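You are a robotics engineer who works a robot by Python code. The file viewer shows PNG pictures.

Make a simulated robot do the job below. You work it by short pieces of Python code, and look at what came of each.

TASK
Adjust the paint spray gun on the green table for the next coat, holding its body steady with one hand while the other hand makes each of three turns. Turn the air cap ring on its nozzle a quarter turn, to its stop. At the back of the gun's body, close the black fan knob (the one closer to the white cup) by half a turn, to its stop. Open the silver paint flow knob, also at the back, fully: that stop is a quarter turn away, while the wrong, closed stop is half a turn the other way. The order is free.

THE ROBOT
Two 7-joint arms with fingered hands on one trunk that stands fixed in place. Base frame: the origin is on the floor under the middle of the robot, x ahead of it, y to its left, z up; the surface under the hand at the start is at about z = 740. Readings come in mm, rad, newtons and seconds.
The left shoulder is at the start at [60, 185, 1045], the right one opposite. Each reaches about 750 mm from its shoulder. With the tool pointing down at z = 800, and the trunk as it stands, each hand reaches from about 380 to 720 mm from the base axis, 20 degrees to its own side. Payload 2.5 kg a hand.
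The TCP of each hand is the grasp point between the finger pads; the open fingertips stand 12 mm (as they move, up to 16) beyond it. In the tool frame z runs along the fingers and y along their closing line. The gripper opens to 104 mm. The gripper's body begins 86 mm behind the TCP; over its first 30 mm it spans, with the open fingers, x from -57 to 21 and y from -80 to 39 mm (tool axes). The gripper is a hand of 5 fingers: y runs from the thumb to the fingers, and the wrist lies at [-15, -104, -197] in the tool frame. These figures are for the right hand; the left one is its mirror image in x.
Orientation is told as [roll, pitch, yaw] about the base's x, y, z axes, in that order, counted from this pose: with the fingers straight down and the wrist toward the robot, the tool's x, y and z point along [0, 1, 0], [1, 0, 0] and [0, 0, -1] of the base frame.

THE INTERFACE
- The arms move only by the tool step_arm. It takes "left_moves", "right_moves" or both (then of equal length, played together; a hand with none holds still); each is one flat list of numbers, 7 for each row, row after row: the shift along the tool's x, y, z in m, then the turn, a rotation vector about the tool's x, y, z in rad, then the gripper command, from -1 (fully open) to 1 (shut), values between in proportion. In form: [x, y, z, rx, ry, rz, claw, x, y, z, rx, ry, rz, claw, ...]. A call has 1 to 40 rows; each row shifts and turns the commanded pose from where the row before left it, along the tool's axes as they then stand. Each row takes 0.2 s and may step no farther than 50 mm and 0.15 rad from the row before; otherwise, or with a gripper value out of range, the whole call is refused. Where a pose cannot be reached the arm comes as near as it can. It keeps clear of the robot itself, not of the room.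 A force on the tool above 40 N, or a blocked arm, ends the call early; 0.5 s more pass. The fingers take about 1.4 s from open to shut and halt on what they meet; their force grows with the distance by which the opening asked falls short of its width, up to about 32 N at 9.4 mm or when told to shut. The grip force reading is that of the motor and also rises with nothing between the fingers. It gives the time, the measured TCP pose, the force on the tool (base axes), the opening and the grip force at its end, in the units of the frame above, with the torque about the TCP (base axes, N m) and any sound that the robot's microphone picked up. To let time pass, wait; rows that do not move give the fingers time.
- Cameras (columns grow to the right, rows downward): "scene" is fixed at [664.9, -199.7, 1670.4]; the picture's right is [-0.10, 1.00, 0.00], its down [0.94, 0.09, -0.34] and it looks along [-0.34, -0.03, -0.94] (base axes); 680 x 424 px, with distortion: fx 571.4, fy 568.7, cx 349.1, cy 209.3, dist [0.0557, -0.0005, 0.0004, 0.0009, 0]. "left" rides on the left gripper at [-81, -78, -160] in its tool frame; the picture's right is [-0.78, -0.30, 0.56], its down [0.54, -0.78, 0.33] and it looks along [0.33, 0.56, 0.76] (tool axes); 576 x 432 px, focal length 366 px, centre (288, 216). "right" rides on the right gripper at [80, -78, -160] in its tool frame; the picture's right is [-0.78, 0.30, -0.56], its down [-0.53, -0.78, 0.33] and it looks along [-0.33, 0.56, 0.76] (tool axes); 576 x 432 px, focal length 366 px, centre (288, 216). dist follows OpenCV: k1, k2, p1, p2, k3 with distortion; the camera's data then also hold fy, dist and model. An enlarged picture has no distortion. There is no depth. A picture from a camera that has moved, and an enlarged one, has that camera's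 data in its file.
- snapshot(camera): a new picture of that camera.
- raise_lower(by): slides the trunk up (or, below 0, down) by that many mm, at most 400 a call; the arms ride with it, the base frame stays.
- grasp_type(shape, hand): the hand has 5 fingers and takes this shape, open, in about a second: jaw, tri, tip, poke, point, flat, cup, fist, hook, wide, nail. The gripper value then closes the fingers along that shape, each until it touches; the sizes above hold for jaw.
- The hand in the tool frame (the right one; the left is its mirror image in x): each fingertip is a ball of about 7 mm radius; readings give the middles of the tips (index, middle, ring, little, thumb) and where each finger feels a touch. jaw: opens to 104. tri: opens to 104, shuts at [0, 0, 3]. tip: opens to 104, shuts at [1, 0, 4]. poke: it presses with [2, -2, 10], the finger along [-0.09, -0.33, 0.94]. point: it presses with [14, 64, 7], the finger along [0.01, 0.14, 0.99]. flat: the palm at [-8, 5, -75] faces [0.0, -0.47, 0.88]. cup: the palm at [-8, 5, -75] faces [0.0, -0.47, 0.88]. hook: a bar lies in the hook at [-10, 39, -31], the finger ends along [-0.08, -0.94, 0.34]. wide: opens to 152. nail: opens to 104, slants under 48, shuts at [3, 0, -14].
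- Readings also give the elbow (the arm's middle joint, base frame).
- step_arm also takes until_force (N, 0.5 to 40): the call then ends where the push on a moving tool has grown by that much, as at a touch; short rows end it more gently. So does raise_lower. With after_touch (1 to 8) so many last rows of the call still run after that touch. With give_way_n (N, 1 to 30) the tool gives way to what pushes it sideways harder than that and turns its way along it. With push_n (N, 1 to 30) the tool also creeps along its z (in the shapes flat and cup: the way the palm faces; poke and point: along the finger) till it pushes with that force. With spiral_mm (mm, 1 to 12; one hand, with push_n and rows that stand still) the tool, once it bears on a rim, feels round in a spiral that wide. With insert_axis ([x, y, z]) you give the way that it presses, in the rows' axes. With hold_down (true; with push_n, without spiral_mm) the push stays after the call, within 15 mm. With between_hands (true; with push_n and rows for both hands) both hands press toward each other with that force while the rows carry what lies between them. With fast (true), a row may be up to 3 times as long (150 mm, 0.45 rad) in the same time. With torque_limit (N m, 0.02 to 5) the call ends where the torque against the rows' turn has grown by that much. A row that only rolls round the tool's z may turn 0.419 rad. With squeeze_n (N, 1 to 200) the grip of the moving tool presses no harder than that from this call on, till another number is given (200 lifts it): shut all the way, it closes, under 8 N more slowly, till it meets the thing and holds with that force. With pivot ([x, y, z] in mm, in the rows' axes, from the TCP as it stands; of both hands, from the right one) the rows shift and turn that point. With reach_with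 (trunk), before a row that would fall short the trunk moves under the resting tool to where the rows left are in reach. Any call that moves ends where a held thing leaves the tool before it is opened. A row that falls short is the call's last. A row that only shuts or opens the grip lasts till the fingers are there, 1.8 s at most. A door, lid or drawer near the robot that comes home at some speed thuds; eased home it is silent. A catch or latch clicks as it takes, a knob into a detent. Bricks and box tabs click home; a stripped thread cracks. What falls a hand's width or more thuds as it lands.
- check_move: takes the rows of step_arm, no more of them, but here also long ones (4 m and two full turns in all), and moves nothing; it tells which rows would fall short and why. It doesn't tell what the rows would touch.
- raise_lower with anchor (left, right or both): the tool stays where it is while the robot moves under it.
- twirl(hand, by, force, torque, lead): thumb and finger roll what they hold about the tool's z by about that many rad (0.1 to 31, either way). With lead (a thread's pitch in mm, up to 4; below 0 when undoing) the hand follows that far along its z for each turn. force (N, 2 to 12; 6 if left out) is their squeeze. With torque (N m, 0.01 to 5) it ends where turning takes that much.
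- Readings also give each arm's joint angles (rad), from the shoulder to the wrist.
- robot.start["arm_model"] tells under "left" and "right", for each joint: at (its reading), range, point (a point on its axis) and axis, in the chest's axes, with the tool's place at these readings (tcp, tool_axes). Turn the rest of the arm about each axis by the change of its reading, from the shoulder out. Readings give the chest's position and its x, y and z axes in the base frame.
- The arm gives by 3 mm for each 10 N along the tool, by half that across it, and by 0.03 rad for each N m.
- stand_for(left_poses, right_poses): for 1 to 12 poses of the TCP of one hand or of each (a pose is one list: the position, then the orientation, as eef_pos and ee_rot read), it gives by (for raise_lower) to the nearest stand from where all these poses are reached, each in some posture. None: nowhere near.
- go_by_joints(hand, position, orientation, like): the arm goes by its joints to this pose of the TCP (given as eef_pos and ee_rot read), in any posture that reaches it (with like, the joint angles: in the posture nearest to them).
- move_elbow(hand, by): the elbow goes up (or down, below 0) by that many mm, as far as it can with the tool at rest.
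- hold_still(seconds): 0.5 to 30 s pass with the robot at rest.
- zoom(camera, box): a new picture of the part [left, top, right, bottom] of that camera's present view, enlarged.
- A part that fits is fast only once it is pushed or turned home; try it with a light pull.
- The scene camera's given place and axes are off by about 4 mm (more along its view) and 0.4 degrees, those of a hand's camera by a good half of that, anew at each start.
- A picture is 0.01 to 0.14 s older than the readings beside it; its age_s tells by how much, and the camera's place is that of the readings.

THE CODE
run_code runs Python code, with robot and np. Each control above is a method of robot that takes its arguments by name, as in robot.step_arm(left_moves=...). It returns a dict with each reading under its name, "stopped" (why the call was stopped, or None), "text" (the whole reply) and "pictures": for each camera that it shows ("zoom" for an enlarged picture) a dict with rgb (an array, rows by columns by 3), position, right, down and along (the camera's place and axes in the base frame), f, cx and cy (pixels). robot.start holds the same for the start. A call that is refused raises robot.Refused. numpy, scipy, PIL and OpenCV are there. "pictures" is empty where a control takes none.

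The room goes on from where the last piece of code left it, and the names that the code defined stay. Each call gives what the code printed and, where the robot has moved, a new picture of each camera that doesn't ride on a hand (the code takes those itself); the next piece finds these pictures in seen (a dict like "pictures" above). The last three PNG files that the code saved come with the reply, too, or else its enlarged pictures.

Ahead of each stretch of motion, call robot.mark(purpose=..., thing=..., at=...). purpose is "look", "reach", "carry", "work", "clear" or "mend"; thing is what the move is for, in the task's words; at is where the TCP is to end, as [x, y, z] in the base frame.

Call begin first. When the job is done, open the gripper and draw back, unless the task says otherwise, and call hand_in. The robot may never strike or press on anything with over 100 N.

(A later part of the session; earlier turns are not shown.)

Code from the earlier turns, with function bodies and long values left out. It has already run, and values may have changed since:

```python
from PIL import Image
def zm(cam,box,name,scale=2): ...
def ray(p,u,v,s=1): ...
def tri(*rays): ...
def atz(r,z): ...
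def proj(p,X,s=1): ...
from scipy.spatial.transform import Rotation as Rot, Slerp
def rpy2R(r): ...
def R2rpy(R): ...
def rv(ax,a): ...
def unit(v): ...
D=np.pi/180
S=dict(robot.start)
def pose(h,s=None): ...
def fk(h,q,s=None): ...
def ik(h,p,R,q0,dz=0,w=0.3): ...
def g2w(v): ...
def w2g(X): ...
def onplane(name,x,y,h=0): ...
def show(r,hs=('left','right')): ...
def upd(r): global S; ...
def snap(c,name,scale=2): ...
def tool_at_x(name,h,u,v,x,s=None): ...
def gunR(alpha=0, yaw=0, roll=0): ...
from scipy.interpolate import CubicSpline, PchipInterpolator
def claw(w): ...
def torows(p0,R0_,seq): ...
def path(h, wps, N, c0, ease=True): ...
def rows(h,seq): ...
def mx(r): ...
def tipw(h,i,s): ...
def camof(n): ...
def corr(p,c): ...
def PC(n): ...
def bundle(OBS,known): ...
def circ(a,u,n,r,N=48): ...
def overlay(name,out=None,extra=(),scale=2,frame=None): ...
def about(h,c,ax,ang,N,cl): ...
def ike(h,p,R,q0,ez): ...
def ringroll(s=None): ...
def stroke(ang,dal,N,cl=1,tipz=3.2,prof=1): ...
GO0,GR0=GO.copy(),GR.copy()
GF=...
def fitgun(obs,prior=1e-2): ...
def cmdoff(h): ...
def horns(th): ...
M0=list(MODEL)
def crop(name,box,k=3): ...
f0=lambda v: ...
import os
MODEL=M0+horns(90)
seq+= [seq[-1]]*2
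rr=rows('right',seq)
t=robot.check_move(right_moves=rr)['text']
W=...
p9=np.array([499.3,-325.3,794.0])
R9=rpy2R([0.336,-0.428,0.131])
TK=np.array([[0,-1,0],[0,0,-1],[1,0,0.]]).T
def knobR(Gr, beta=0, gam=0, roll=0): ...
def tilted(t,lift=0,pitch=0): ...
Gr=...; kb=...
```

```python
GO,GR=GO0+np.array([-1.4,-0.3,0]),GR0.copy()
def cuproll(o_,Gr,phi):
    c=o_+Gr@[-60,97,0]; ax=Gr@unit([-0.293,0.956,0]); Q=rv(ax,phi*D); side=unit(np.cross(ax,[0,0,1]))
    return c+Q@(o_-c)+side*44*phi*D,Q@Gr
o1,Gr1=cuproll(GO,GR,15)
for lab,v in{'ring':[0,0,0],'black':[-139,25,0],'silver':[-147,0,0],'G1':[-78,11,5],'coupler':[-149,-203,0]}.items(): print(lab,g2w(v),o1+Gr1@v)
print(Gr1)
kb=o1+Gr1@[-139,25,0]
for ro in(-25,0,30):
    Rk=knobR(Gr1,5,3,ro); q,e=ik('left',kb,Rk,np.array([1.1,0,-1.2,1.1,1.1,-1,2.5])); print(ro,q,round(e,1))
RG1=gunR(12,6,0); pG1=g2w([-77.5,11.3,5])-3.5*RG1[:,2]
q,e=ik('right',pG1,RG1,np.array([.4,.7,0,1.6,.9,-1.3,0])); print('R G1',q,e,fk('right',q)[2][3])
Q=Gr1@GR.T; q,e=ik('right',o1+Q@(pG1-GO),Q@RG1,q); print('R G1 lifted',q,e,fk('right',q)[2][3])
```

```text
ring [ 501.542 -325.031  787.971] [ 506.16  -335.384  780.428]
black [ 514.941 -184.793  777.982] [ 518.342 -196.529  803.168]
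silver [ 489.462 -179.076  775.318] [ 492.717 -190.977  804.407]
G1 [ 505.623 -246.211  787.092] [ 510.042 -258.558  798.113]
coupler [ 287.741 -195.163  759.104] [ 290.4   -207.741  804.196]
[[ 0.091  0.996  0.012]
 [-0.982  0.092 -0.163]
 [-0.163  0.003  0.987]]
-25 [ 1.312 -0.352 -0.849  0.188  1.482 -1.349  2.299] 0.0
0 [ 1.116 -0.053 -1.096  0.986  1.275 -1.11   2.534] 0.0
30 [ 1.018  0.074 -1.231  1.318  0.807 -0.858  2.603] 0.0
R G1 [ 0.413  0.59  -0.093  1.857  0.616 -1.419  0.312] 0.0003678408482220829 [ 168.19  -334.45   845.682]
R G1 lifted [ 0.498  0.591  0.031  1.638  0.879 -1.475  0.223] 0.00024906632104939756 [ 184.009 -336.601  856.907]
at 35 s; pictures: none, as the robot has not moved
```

```python
robot.mark(purpose='clear',thing="air cap ring",at=[float(x) for x in pose('right')[0]])
r=upd(robot.step_arm(right_moves=[0,0,0,0,0,0,claw(52)])); show(r,['right'])
robot.mark(purpose='clear',thing="spray gun's body",at=[float(x) for x in pose('left')[0]])
r=upd(robot.step_arm(left_moves=[0,0,0,0,0,0,claw(42)])); show(r,['left']); print([w2g(tipw('left',i,S)) for i in(0,4)])
pl,Rl=pose('left'); pr,Rr=pose('right')
Rk=knobR(Gr1,5,5,5); pk=kb-62*Rk[:,2]+np.array([0,0,8])
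def sl_(Ra,Rb,s): return Slerp([0,1],Rot.from_matrix([Ra,Rb]))(s).as_matrix()
def timed(h,keys,N,c0):
    # keys: (row, p, R, claw)
    p0,Rs=pose(h); t=np.array([0]+[k[0] for k in keys],float); ps=np.array([p0]+[k[1] for k in keys]); Rs=[Rs]+[k[2] for k in keys]; cs=[c0]+[k[3] for k in keys]
    s=np.arange(1,N+1,dtype=float); pp=PchipInterpolator(t,ps)(s)
    rvs=np.array([Rot.from_matrix(Rs[0].T@x).as_rotvec() for x in Rs]); rr=PchipInterpolator(t,rvs)(s)
    return [(pp[i],Rs[0]@Rot.from_rotvec(rr[i]).as_matrix(),float(np.interp(s[i],t,cs))) for i in range(N)]
N=18
sl=timed('left',[(3,pl-28*Rl[:,2]+[0,-2,0],Rl,claw(42)),(6,pl+[0,35,58],sl_(Rl,Rk,.15),claw(40)),(12,(pk+[0,-3,35]),sl_(Rl,Rk,.65),claw(34)),(N,pk,Rk,claw(30))],N,claw(42))
hv=pG1-38*RG1[:,2]
sr=timed('right',[(3,pr-20*Rr[:,2]+[0,0,6],rv(-GR[:,0],8*D)@Rr,claw(52)),(8,g2w([14,-14,58]),gunR(24,0,-15),claw(50)),(14,hv+[0,-25,16],gunR(16,5,-2),claw(44)),(N,hv,RG1,claw(42))],N,claw(52))
l,r_=rows('left',sl),rows('right',sr); print(mx(l),mx(r_))
ql=np.array(S['left_joint angles']);qr=np.array(S['right_joint angles'])
for (a1,A1,_),(b1,B1_,_) in zip(sl,sr):
    ql,e1=ik('left',a1,A1,ql); qr,e2=ik('right',b1,B1_,qr)
    print(a1.round(),ql.round(2),round(e1),'|',b1.round(),round(e2),fk('right',qr)[2][3].round(),'cams',round(np.linalg.norm(a1+A1@[-81,-78,-160]-b1-B1_@[80,-78,-160])))
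print(robot.check_move(left_moves=l,right_moves=r_)['text']); print(sl[-1][0]+sl[-1][1]@np.array(S['left_fingertips'][0]),sr[-1][0]+sr[-1][1]@np.array(S['right_fingertips'][0]))
```

```text
t 37.3 stopped None
right pos [496.0, -327.1, 790.7] rot [0.259, -0.943, 0.23] F [0.1, 0.6, -0.2] T [-0.01, -0.03, -0.04] w 52.5 ff 0.0
   tips [[-0.2, 33.1, 3.4], [-8.4, -4.2, -48.7], [-25.1, -6.4, -54.6], [-36.2, -9.4, -61.6], [0.1, -34.7, 3.2]] q [-0.037, 0.527, 0.405, 1.47, 2.046, -0.838, -1.351]
   left_mean force : [-0.34, -1.33, -0.04]
   left_touch : [[1.7, 20.1, 3.7], None, None, None, [1.1, -17.9, 2.8]]
   right_mean force : [-0.44, -0.17, 0.46]
   right joints allow a turn about the tool's z of : [0.524, -2.269]
t 38.8 stopped None
left pos [506.1, -246.2, 790.2] rot [-0.439, -0.082, -0.016] F [-0.2, -0.2, -0.6] T [-0.02, 0.01, -0.02] w 43.3 ff 0.0
   tips [[-0.1, 27.5, 3.6], [8.5, -3.8, -46.3], [25.4, -6.3, -57.5], [36.9, -8.4, -62.7], [-0.5, -29.7, 2.8]] q [1.302, -0.255, -1.574, 1.066, 0.592, -0.998, 1.691]
   left_mean force : [0.06, -0.25, -0.01]
   right_mean force : [0.03, 0.04, -0.01]
   left joints allow a turn about the tool's z of : [0.698, -0.175]
[array([-73.467,  38.906,   4.557]), array([-79.368, -17.983,   5.774])]
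(np.float64(0.015623385677924774), np.float64(0.1702440032241443)) (np.float64(0.013724773654900362), np.float64(0.11072527847757539))
[ 505. -244.  798.] [ 1.32 -0.26 -1.56  1.06  0.61 -1.01  1.67] 0 | [ 489. -331.  796.] 0 [  64. -338.  821.] cams 192
[ 504. -241.  806.] [ 1.33 -0.24 -1.55  1.1   0.62 -1.03  1.67] 0 | [ 484. -334.  802.] 0 [  57. -350.  829.] cams 192
[ 504. -236.  815.] [ 1.35 -0.21 -1.54  1.14  0.64 -1.05  1.67] 0 | [ 482. -335.  808.] 0 [  52. -364.  841.] cams 189
[ 505. -230.  827.] [ 1.37 -0.19 -1.51  1.18  0.67 -1.08  1.68] 0 | [ 482. -336.  816.] 0 [  51. -383.  859.] cams 188
[ 505. -221.  840.] [ 1.37 -0.15 -1.46  1.21  0.72 -1.13  1.72] 0 | [ 482. -336.  826.] 0 [  53. -405.  887.] cams 191
[ 506. -211.  848.] [ 1.37 -0.12 -1.41  1.24  0.77 -1.17  1.77] 0 | [ 483. -336.  836.] 0 [  60. -424.  917.] cams 194
[ 506. -199.  852.] [ 1.35 -0.07 -1.36  1.27  0.81 -1.2   1.84] 0 | [ 483. -336.  843.] 0 [  71. -436.  942.] cams 201
[ 507. -185.  855.] [ 1.33 -0.02 -1.31  1.31  0.85 -1.23  1.91] 0 | [ 484. -336.  846.] 0 [  80. -441.  956.] cams 219
[ 507. -169.  858.] [ 1.3   0.04 -1.25  1.35  0.91 -1.26  2.  ] 0 | [ 486. -332.  846.] 0 [  89. -441.  961.] cams 240
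[ 507. -155.  859.] [ 1.27  0.08 -1.19  1.38  0.96 -1.29  2.09] 0 | [ 489. -324.  846.] 0 [  99. -439.  959.] cams 253
[ 507. -145.  861.] [ 1.23  0.12 -1.14  1.4   1.   -1.31  2.18] 0 | [ 494. -312.  845.] 0 [ 113. -435.  954.] cams 258
[ 507. -140.  861.] [ 1.2   0.14 -1.1   1.41  1.04 -1.31  2.26] 0 | [ 498. -299.  845.] 0 [ 127. -429.  947.] cams 255
[ 507. -140.  860.] [ 1.18  0.14 -1.07  1.4   1.06 -1.31  2.33] 0 | [ 501. -287.  845.] 0 [ 140. -423.  941.] cams 249
[ 507. -139.  856.] [ 1.14  0.15 -1.04  1.4   1.08 -1.31  2.41] 0 | [ 502. -277.  844.] 0 [ 149. -418.  937.] cams 246
[ 507. -138.  851.] [ 1.11  0.15 -1.02  1.4   1.09 -1.29  2.47] 0 | [ 502. -270.  842.] 0 [ 156. -414.  935.] cams 247
[ 507. -138.  844.] [ 1.07  0.16 -1.    1.4   1.1  -1.28  2.53] 0 | [ 502. -263.  839.] 0 [ 161. -410.  932.] cams 248
[ 507. -138.  835.] [ 1.03  0.16 -0.98  1.4   1.11 -1.25  2.59] 0 | [ 502. -257.  834.] 0 [ 165. -406.  929.] cams 249
[ 507. -137.  826.] [ 0.99  0.16 -0.97  1.39  1.12 -1.23  2.64] 0 | [ 502. -252.  828.] 0 [ 168. -403.  925.] cams 249
every row is in reach
left fingertips at the last pose, as now bent (base frame): [[509.0, -134.0, 798.0], [489.0, -95.0, 840.0], [471.0, -88.0, 843.0], [459.0, -85.0, 844.0], [506.0, -148.0, 854.0]]
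right fingertips at the last pose, as now bent (base frame): [[536.0, -252.0, 826.0], [494.0, -266.0, 873.0], [491.0, -284.0, 878.0], [488.0, -295.0, 883.0], [469.0, -251.0, 821.0]]
[ 509.338 -133.85   798.636] [ 535.546 -252.337  827.657]
at 39 s; pictures: scene
```

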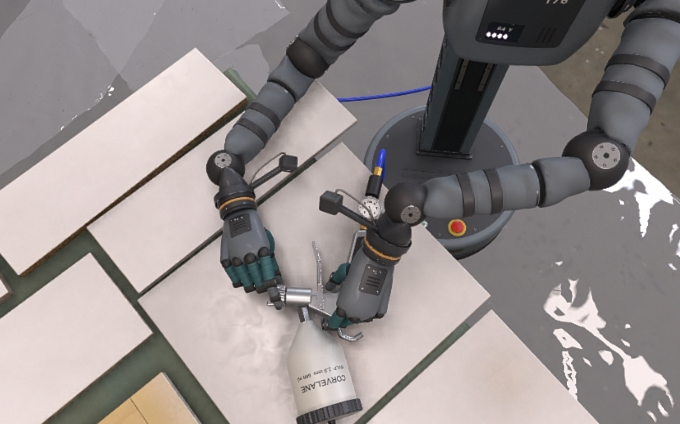

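```python
N=20
sl=timed('left',[(3,pl-28*Rl[:,2]+[0,-2,0],Rl,claw(42)),(6,pl+[0,35,56],sl_(Rl,Rk,.14),claw(40)),(13,(pk+[0,-5,30]),sl_(Rl,Rk,.61),claw(34)),(N,pk,Rk,claw(30))],N,claw(42))
sr=timed('right',[(3,pr-20*Rr[:,2]+[0,0,5],rv(-GR[:,0],8*D)@Rr,claw(52)),(9,g2w([14,-14,58]),gunR(24,0,-15),claw(50)),(16,hv+[0,-25,16],gunR(16,5,-2),claw(44)),(N,hv,RG1,claw(42))],N,claw(52))
l,r_=rows('left',sl),rows('right',sr); print(mx(l),mx(r_))
t=robot.check_move(left_moves=l,right_moves=r_)['text']; print(t)
if t.startswith('every row') and max(mx(l)[1],mx(r_)[1])<0.15:
    robot.mark(purpose='reach',thing="spray gun's body (right hand) and black fan knob (left hand)",at=[float(x) for x in hv])
    r=upd(robot.step_arm(left_moves=l,right_moves=r_)); show(r); print(r['left_elbow'],r['right_elbow'],pk,hv)
    q=snap('left','l12'); zm('right',[100,130,436,382],'r12'); zm('scene',[240,245,420,357],'s12'); S12=dict(S)
```

```text
(np.float64(0.015150835096554738), np.float64(0.13276401493398507)) (np.float64(0.011663854816248643), np.float64(0.09042684195673953))
every row is in reach
left fingertips at the last pose, as now bent (base frame): [[509.0, -134.0, 798.0], [489.0, -95.0, 840.0], [471.0, -88.0, 843.0], [458.0, -85.0, 845.0], [506.0, -148.0, 854.0]]
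right fingertips at the last pose, as now bent (base frame): [[536.0, -252.0, 826.0], [494.0, -266.0, 873.0], [491.0, -284.0, 878.0], [488.0, -295.0, 883.0], [469.0, -251.0, 821.0]]
t 43.3 stopped None
left pos [506.9, -138.4, 825.4] rot [-0.413, 1.31, 1.332] F [0.3, -0.5, 0.0] T [0.0, -0.01, 0.0] w 28.3 ff 0.1
   tips [[-0.5, 22.3, 3.2], [8.5, -3.8, -46.3], [25.1, -8.1, -54.9], [36.5, -8.5, -61.4], [0.5, -22.9, 3.6]] q [1.086, 0.23, -1.126, 1.417, 1.227, -1.114, 2.693]
right pos [502.2, -253.2, 828.5] rot [0.133, -0.086, -0.015] F [0.5, 0.5, -0.1] T [0.05, -0.05, -0.01] w 43.1 ff 0.0
   tips [[-0.2, 28.1, 4.1], [-8.7, -4.1, -46.4], [-25.1, -6.4, -54.6], [-36.8, -8.2, -61.5], [-0.5, -30.1, 3.1]] q [0.644, 1.014, -0.497, 1.916, 0.897, -1.236, 0.642]
   left joints allow a turn about the tool's z of : [3.142, -1.222]
   right joints allow a turn about the tool's z of : [2.793, -2.094]
[299.7, 227.4, 926.3] [161.7, -410.7, 934.9] [ 506.967 -137.423  826.037] [ 502.276 -252.076  828.141]
r12 (432, 576, 3) 626.9 322.3 147.4
s12 (423, 680, 3) 2160.1 411.9 -135.5
at 43 s; pictures: scene, l12.png, r12.png, s12.png
```

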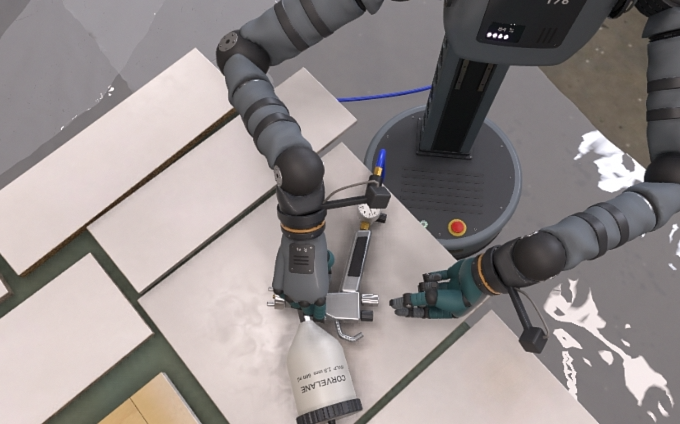

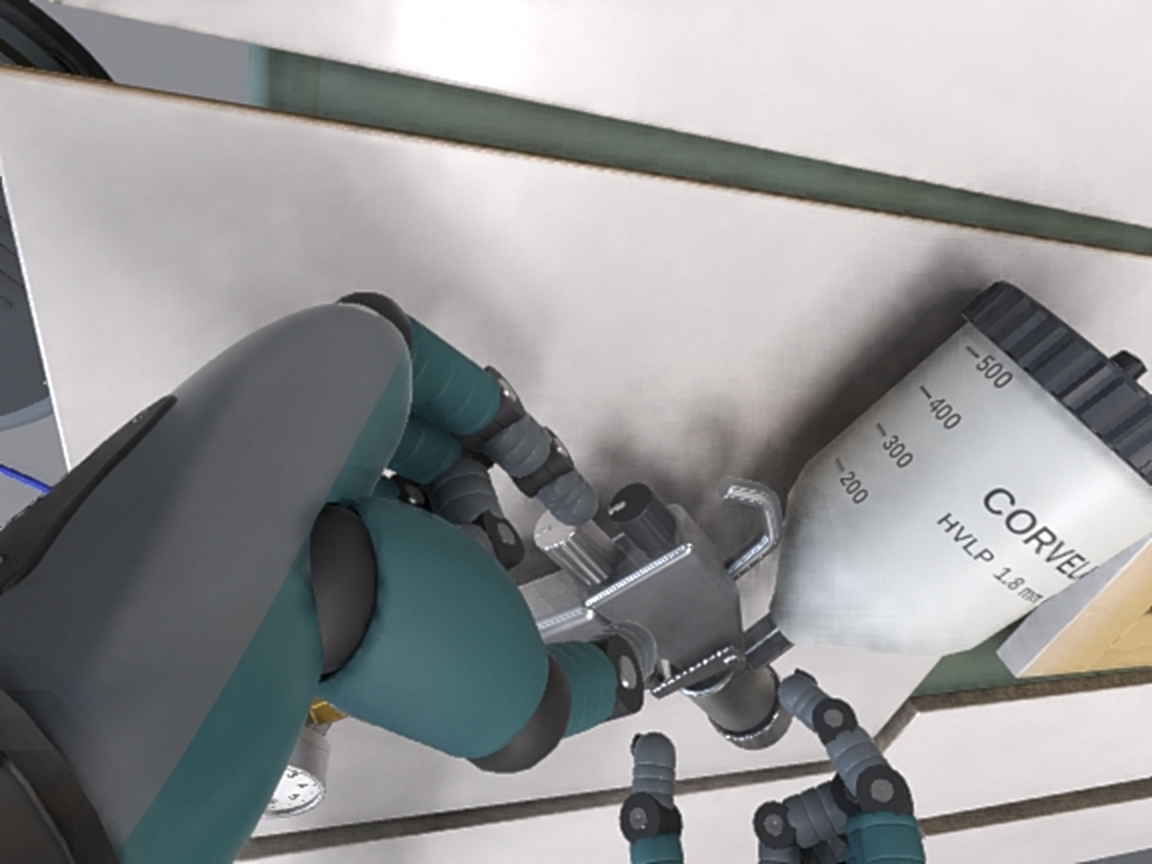

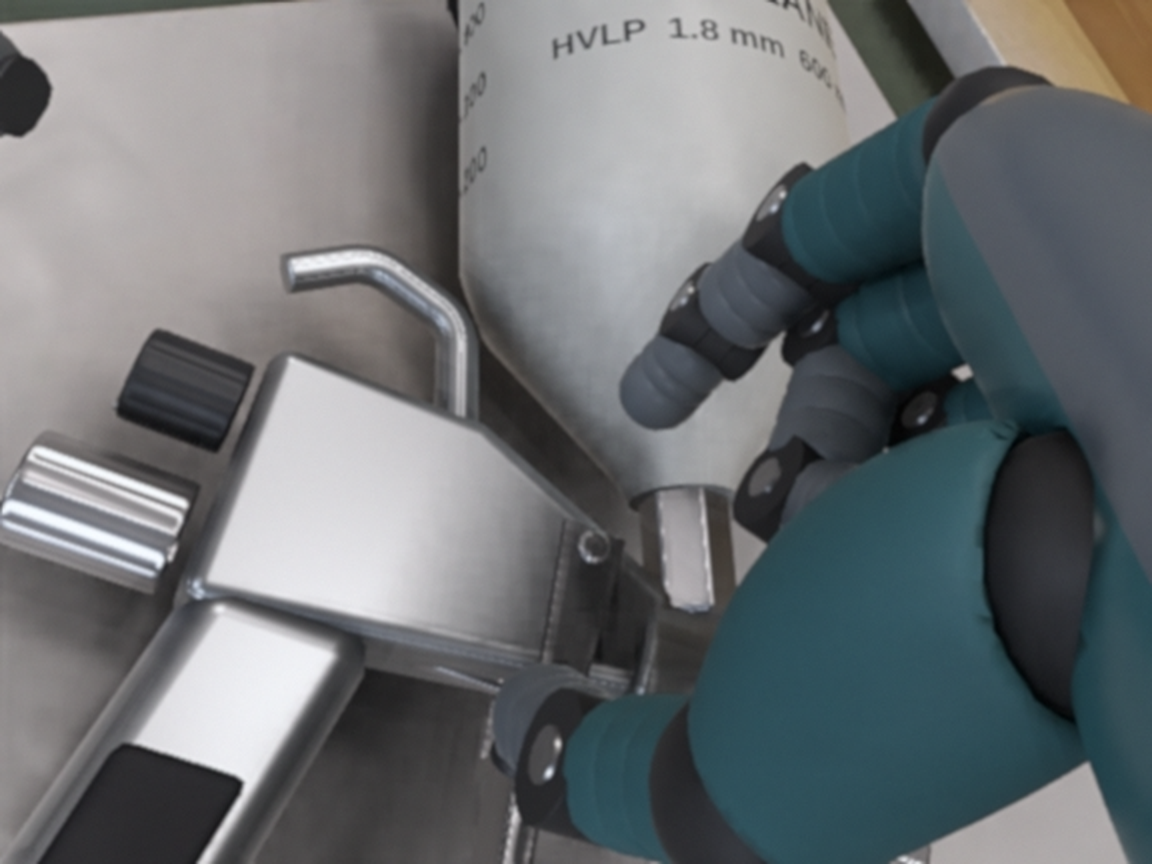

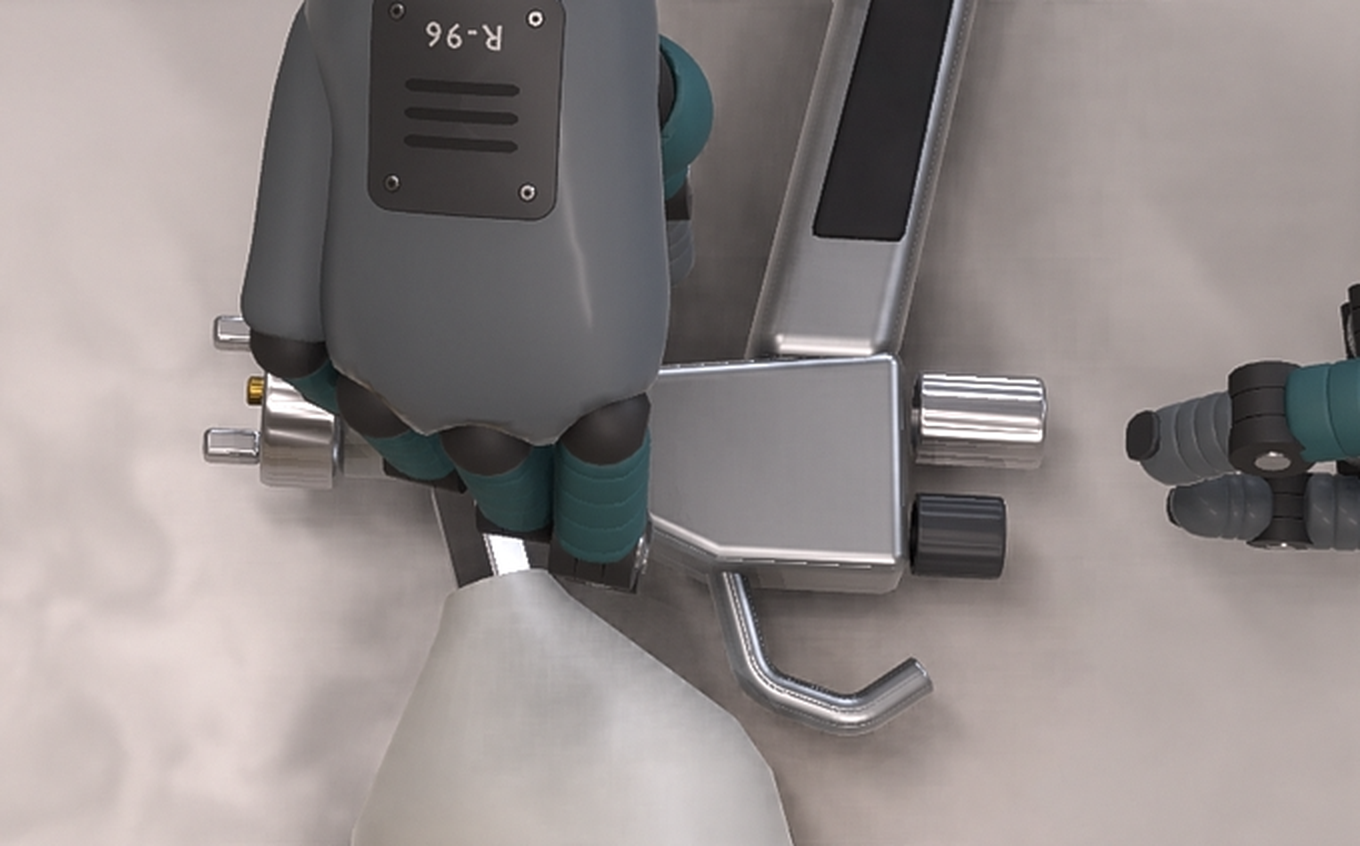

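```python
zm('left',[250,220,390,325],'l12z')
overlay('l12z');overlay('r12');overlay('s12')
```

```text
l12z (432, 576, 3) 1504.5 156.3 -16.5
at 43 s; pictures: l12z_o.png, r12_o.png, s12_o.png
```

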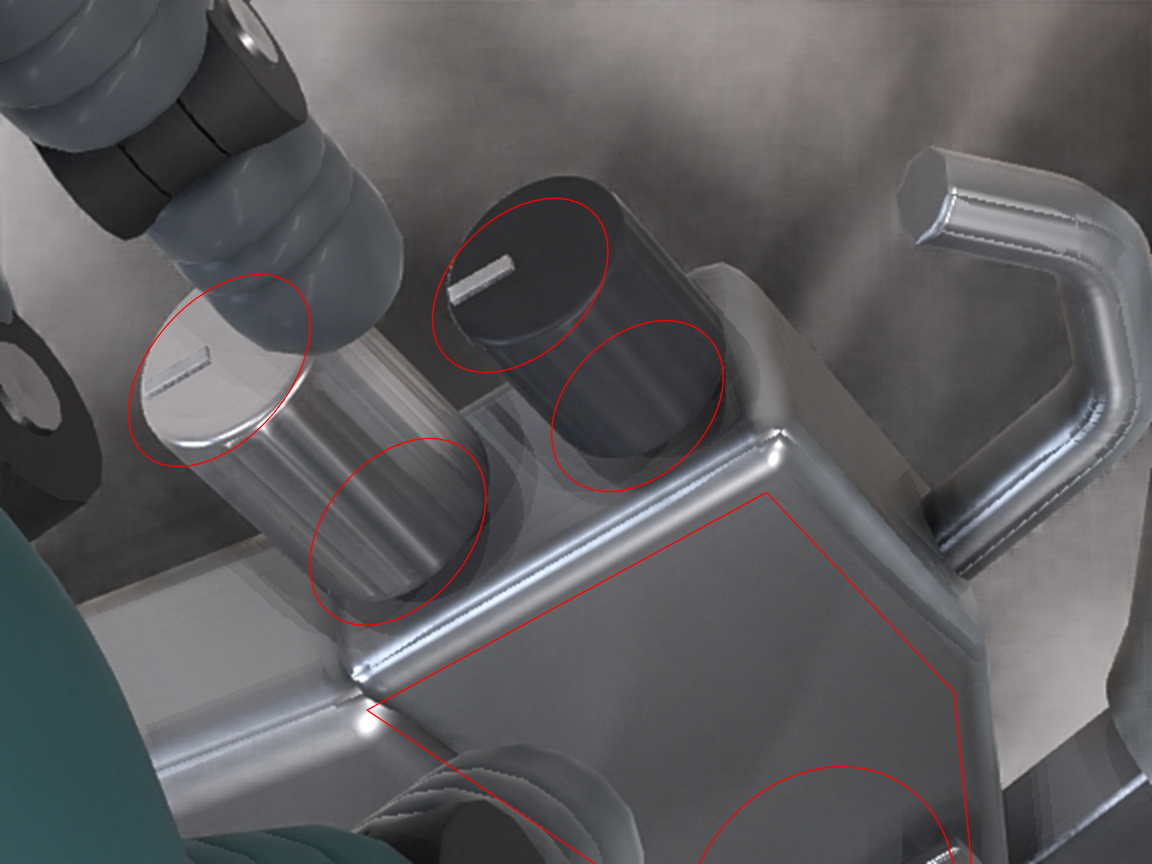

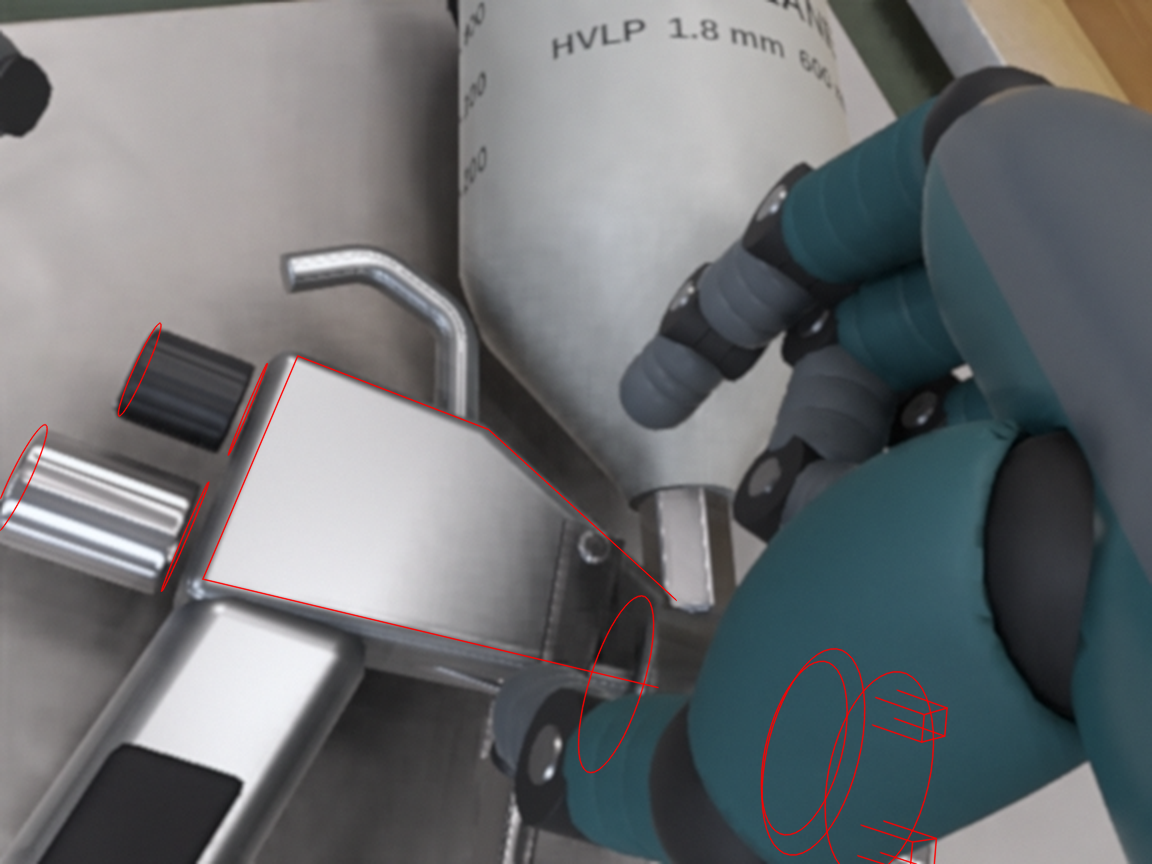

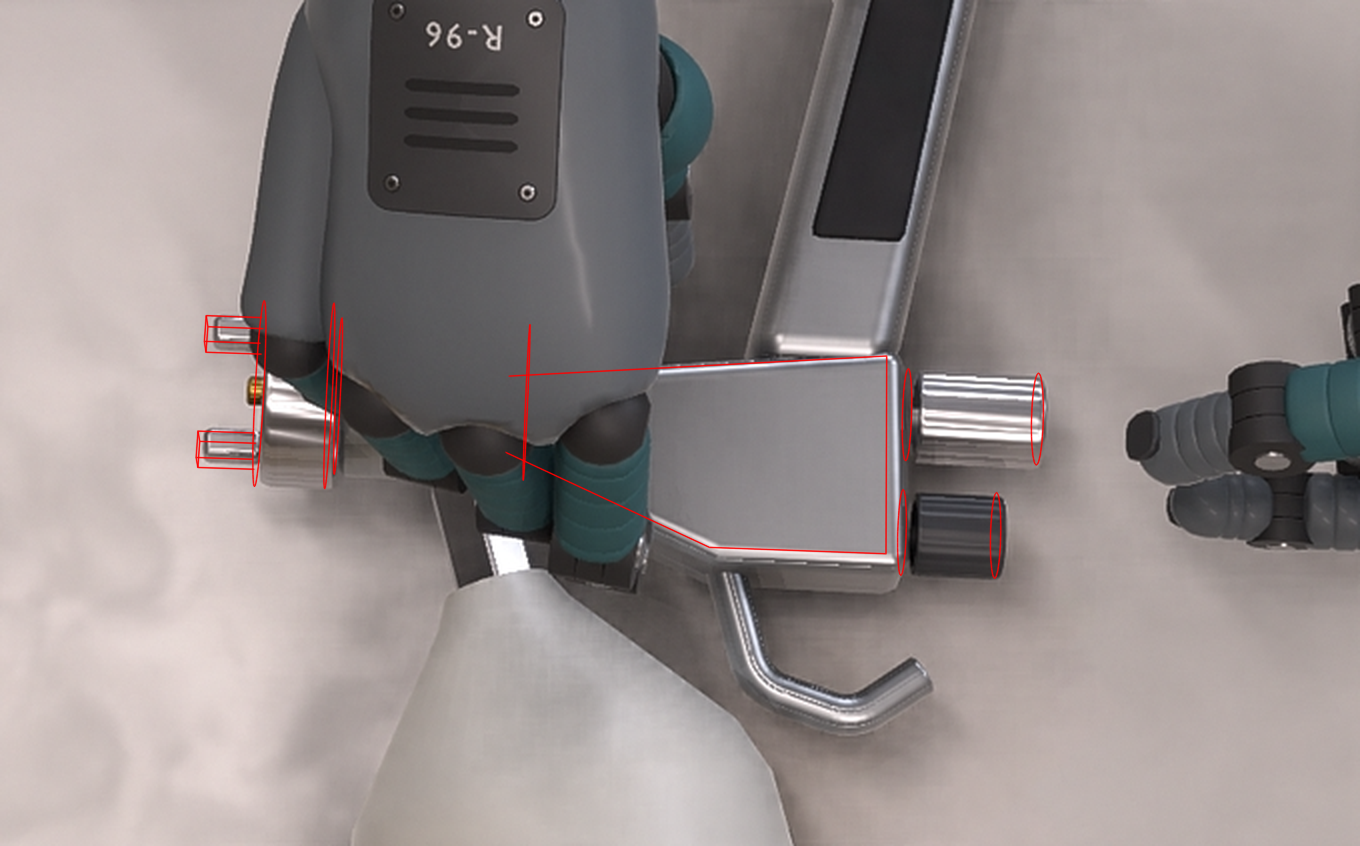

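```python
GF['black_end']=np.array([-146.2,25,0]);GF['silver_end']=np.array([-155.,0,0])
GF['nozzle']=np.array([10.,0,0])
GO,GR=fitgun([('black_end','l12z',535,258),('silver_end','l12z',228,352),('hook_end','l12z',925,195),('hook_end','s12',923,675),('hook_end','r12',288,273),('body_back_top','s12',893,556),('body_back_top','r12',289,358),
 ('body_back_bot','s12',890,361),('body_back_bot','r12',200,587),('body_top_kink','s12',718,549),('body_top_kink','r12',480,428),('pivot','r12',593,547),('dot','r12',696,38),('black_end','s12',1004,538),('silver_end','s12',1044,423),('nozzle','s12',250,390)])
GO2,GR2=GO.copy(),GR.copy(); print(GO-GO0)
RG1=gunR(12,6,0); pG1=g2w([-77.5,11.3,4])-3.5*RG1[:,2]
off=cmdoff('right'); print(off)
seq=path('right',[(pG1-18*RG1[:,2]-off*.5,RG1,claw(42)),(pG1-off*.5,RG1,claw(42))],7,claw(42))
robot.mark(purpose='reach',thing="spray gun's body",at=[float(x) for x in pG1])
r=upd(robot.step_arm(right_moves=rows('right',seq),until_force=6)); show(r,['right']); print([w2g(tipw('right',i,S)) for i in(0,4)])
q=snap('left','l13'); zm('right',[100,130,436,382],'r13')
```

```text
shift [-0.934  0.861 -2.873] turn deg [ 0.709 -0.335 -0.71 ] res [1.408 0.942 2.602 0.821 0.775 1.04  0.733 0.399 1.975 0.734 0.494 0.722 0.391 1.086 0.607 0.435]
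[-2.334  0.561 -2.873]
[ 0.68   1.352 -0.732]
t 45.5 stopped None
right pos [505.5, -244.9, 786.8] rot [0.142, -0.092, -0.022] F [-0.1, 0.1, -0.9] T [-0.06, 0.02, 0.02] w 43.1 ff 0.0
   tips [[-0.2, 28.1, 4.1], [-8.7, -4.1, -46.4], [-25.1, -6.4, -54.6], [-36.8, -8.2, -61.5], [-0.5, -30.1, 3.1]] q [0.565, 0.981, -0.548, 1.878, 0.803, -1.117, 0.674]
   right joints allow a turn about the tool's z of : [2.793, -2.094]
[array([-76.297,  39.032,   2.541]), array([-81.485, -18.938,   3.506])]
r13 (432, 576, 3) 626.9 322.3 147.4
at 46 s; pictures: scene, l13.png, r13.png
```

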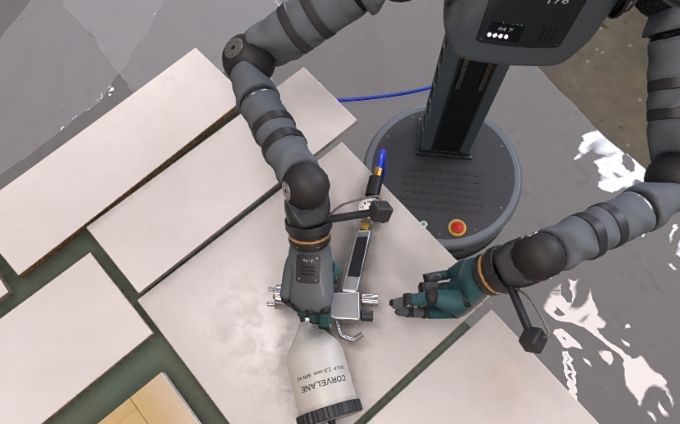

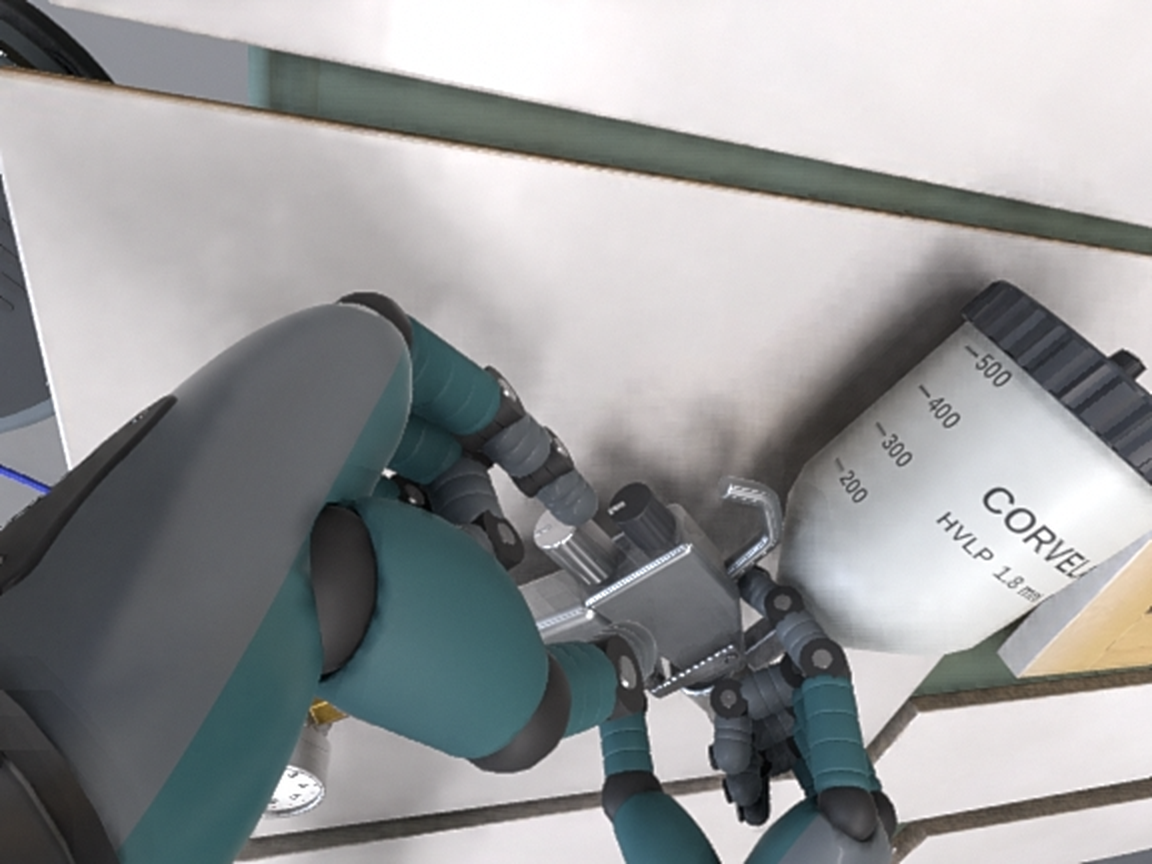

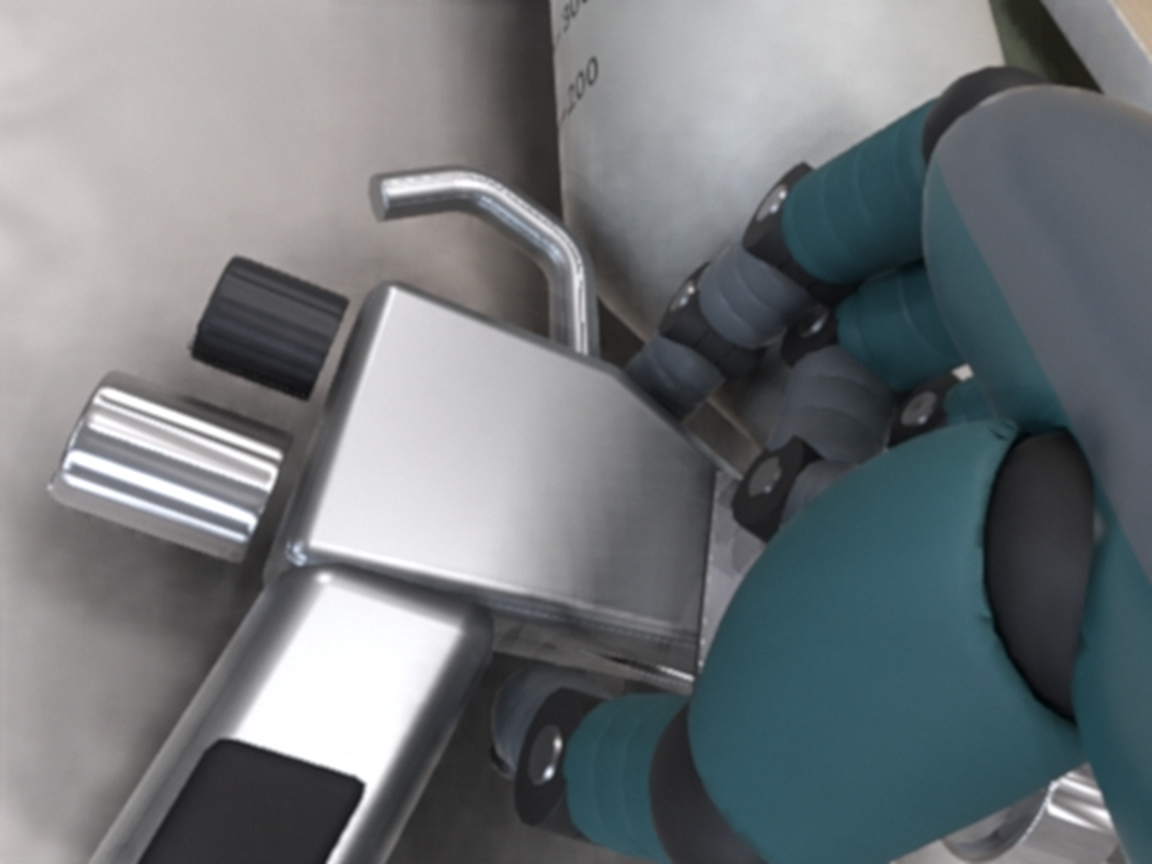

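```python
r=upd(robot.step_arm(right_moves=[0,0.001,0,0,0,0,1]+[0,0,0,0,0,0,1]*4,squeeze_n=30)); show(r,['right'])
pR0,RR0=pose('right')
def carry(phi,extra=0):
    o_,Gr=cuproll(GO2,GR2,phi); Q=Gr@GR2.T; return o_+Q@(pR0-GO2)+[0,0,extra],Q@RR0,1
s=np.arange(1,9)/8; s=.4*s+.6*(3*s*s-2*s**3)
seq=[carry(15*x,3*x) for x in s]; seq+=[seq[-1]]*2
rr=rows('right',seq); t=robot.check_move(right_moves=rr)['text']; print(t)
if t.startswith('every row') and r['right_finger_force']>15:
    robot.mark(purpose='work',thing="spray gun's body (hold it steady, knobs raised)",at=[float(x) for x in seq[-1][0]])
    r=upd(robot.step_arm(right_moves=rr)); show(r,['right']); print(seq[-1][0])
    q=snap('left','l14'); zm('right',[100,130,436,382],'r14'); zm('scene',[240,245,420,357],'s14')
```

```text
t 47.6 stopped None
right pos [505.9, -245.6, 785.6] rot [0.144, -0.092, -0.024] F [-0.9, 1.0, -0.3] T [0.07, -0.05, -0.03] w 30.4 ff 30.2
   tips [[1.0, 23.0, 3.9], [-8.5, -3.0, -58.6], [-24.9, -5.8, -65.0], [-37.6, -6.6, -70.0], [0.8, -23.2, 2.7]] q [0.565, 0.981, -0.548, 1.873, 0.803, -1.115, 0.672]
   left_mean force : [0.18, -0.04, 0.04]
   right_mean force : [-0.36, -0.17, -0.14]
   right_touch : [[2.4, 19.8, 3.4], None, None, None, [2.3, -19.0, 3.1]]
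   right joints allow a turn about the tool's z of : [2.793, -2.094]
every row is in reach
right fingertips at the last pose, as now bent (base frame): [[534.0, -257.0, 798.0], [509.0, -289.0, 852.0], [505.0, -306.0, 852.0], [505.0, -319.0, 852.0], [488.0, -256.0, 799.0]]
t 50.6 stopped None
right pos [511.0, -258.3, 801.0] rot [0.381, 0.003, -0.017] F [-0.2, 1.2, -10.4] T [-0.12, -0.16, 0.01] w 27.0 ff 30.0
   tips [[1.6, 22.3, 3.3], [-8.8, -2.6, -58.4], [-26.0, -3.6, -66.0], [-37.0, -5.6, -71.0], [-0.5, -22.2, 3.1]] q [0.59, 1.005, -0.454, 1.682, 1.192, -1.082, 0.48]
   left_mean force : [-0.1, 0.06, -0.16]
   right_mean force : [0.03, 0.06, -10.32]
   right_touch : [[0.9, 18.1, 4.0], None, None, None, [0.7, -17.4, 3.0]]
   right joints allow a turn about the tool's z of : [2.269, -1.396]
[ 510.131 -258.217  799.518]
r14 (432, 576, 3) 626.9 322.3 147.4
s14 (423, 680, 3) 2160.1 411.9 -135.5
at 51 s; pictures: scene, l14.png, r14.png, s14.png
```

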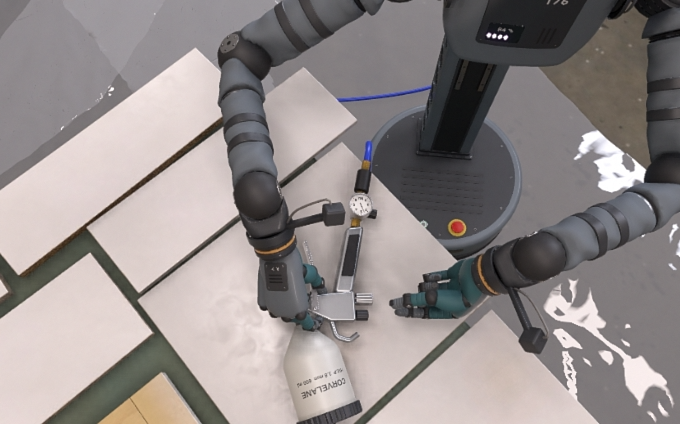

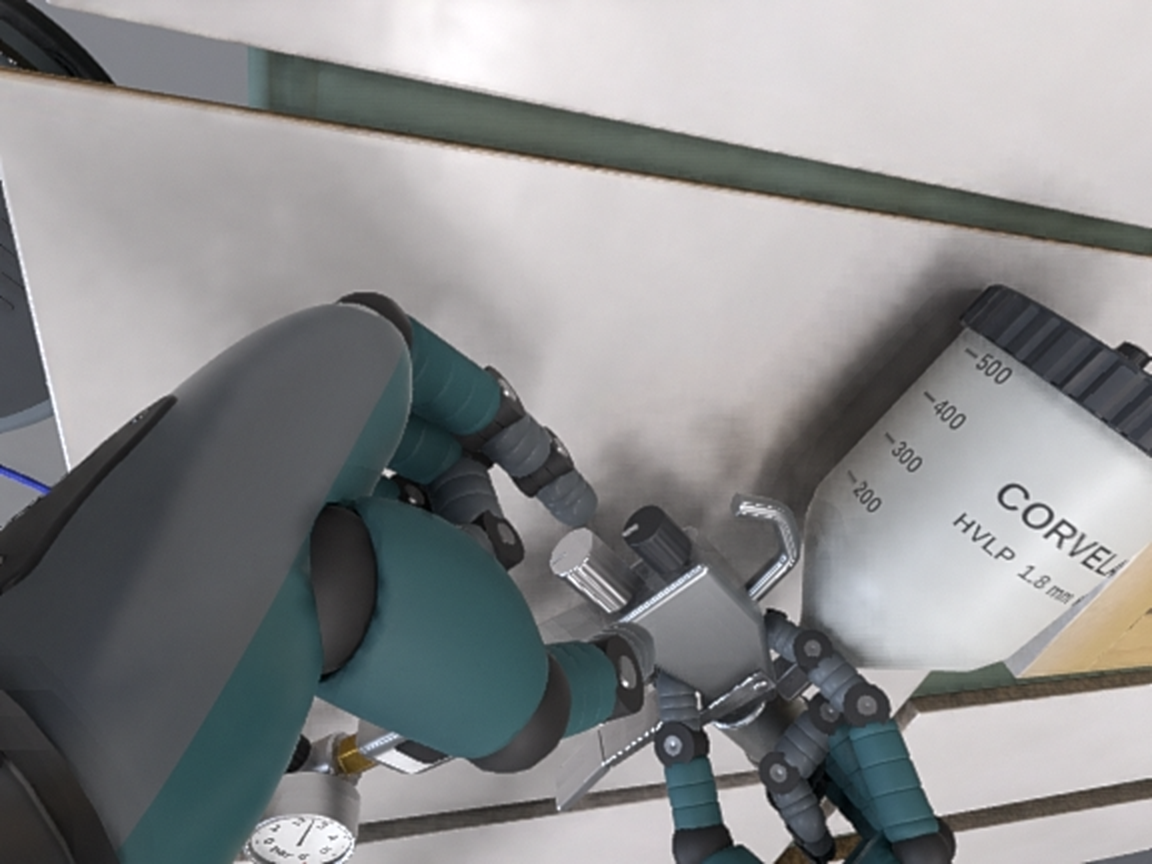

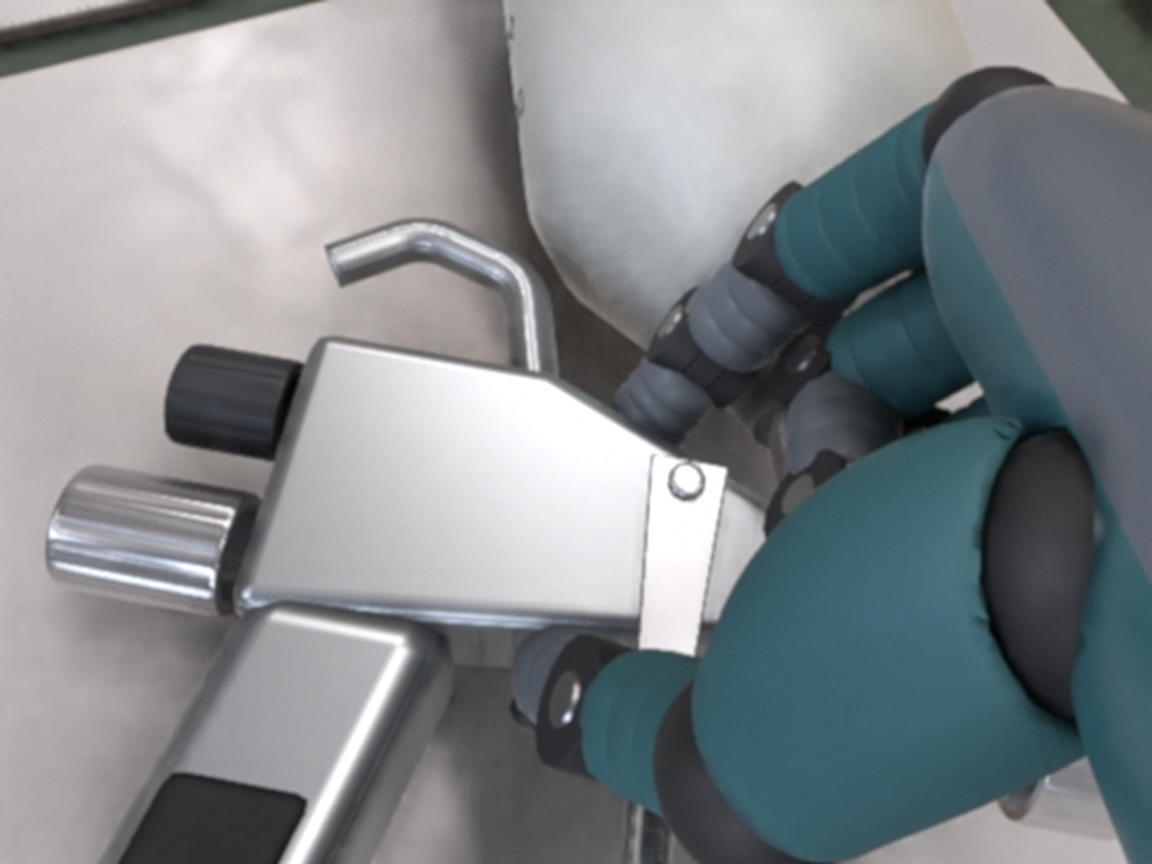

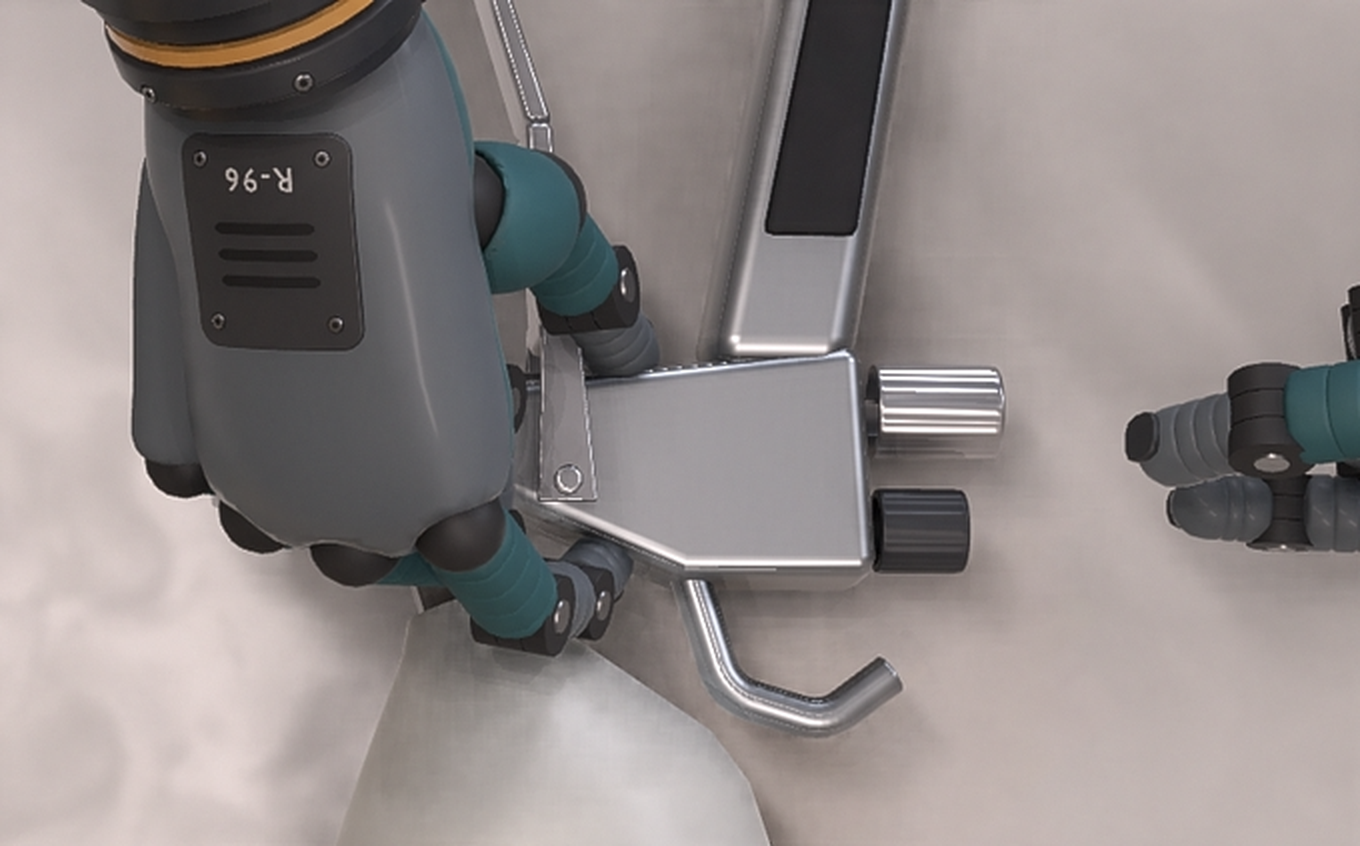

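```python
zm('left',[255,225,415,345],'l14z')
```

```text
l14z (432, 576, 3) 1316.5 118.8 -32.4
at 51 s; pictures: l14z.png
```

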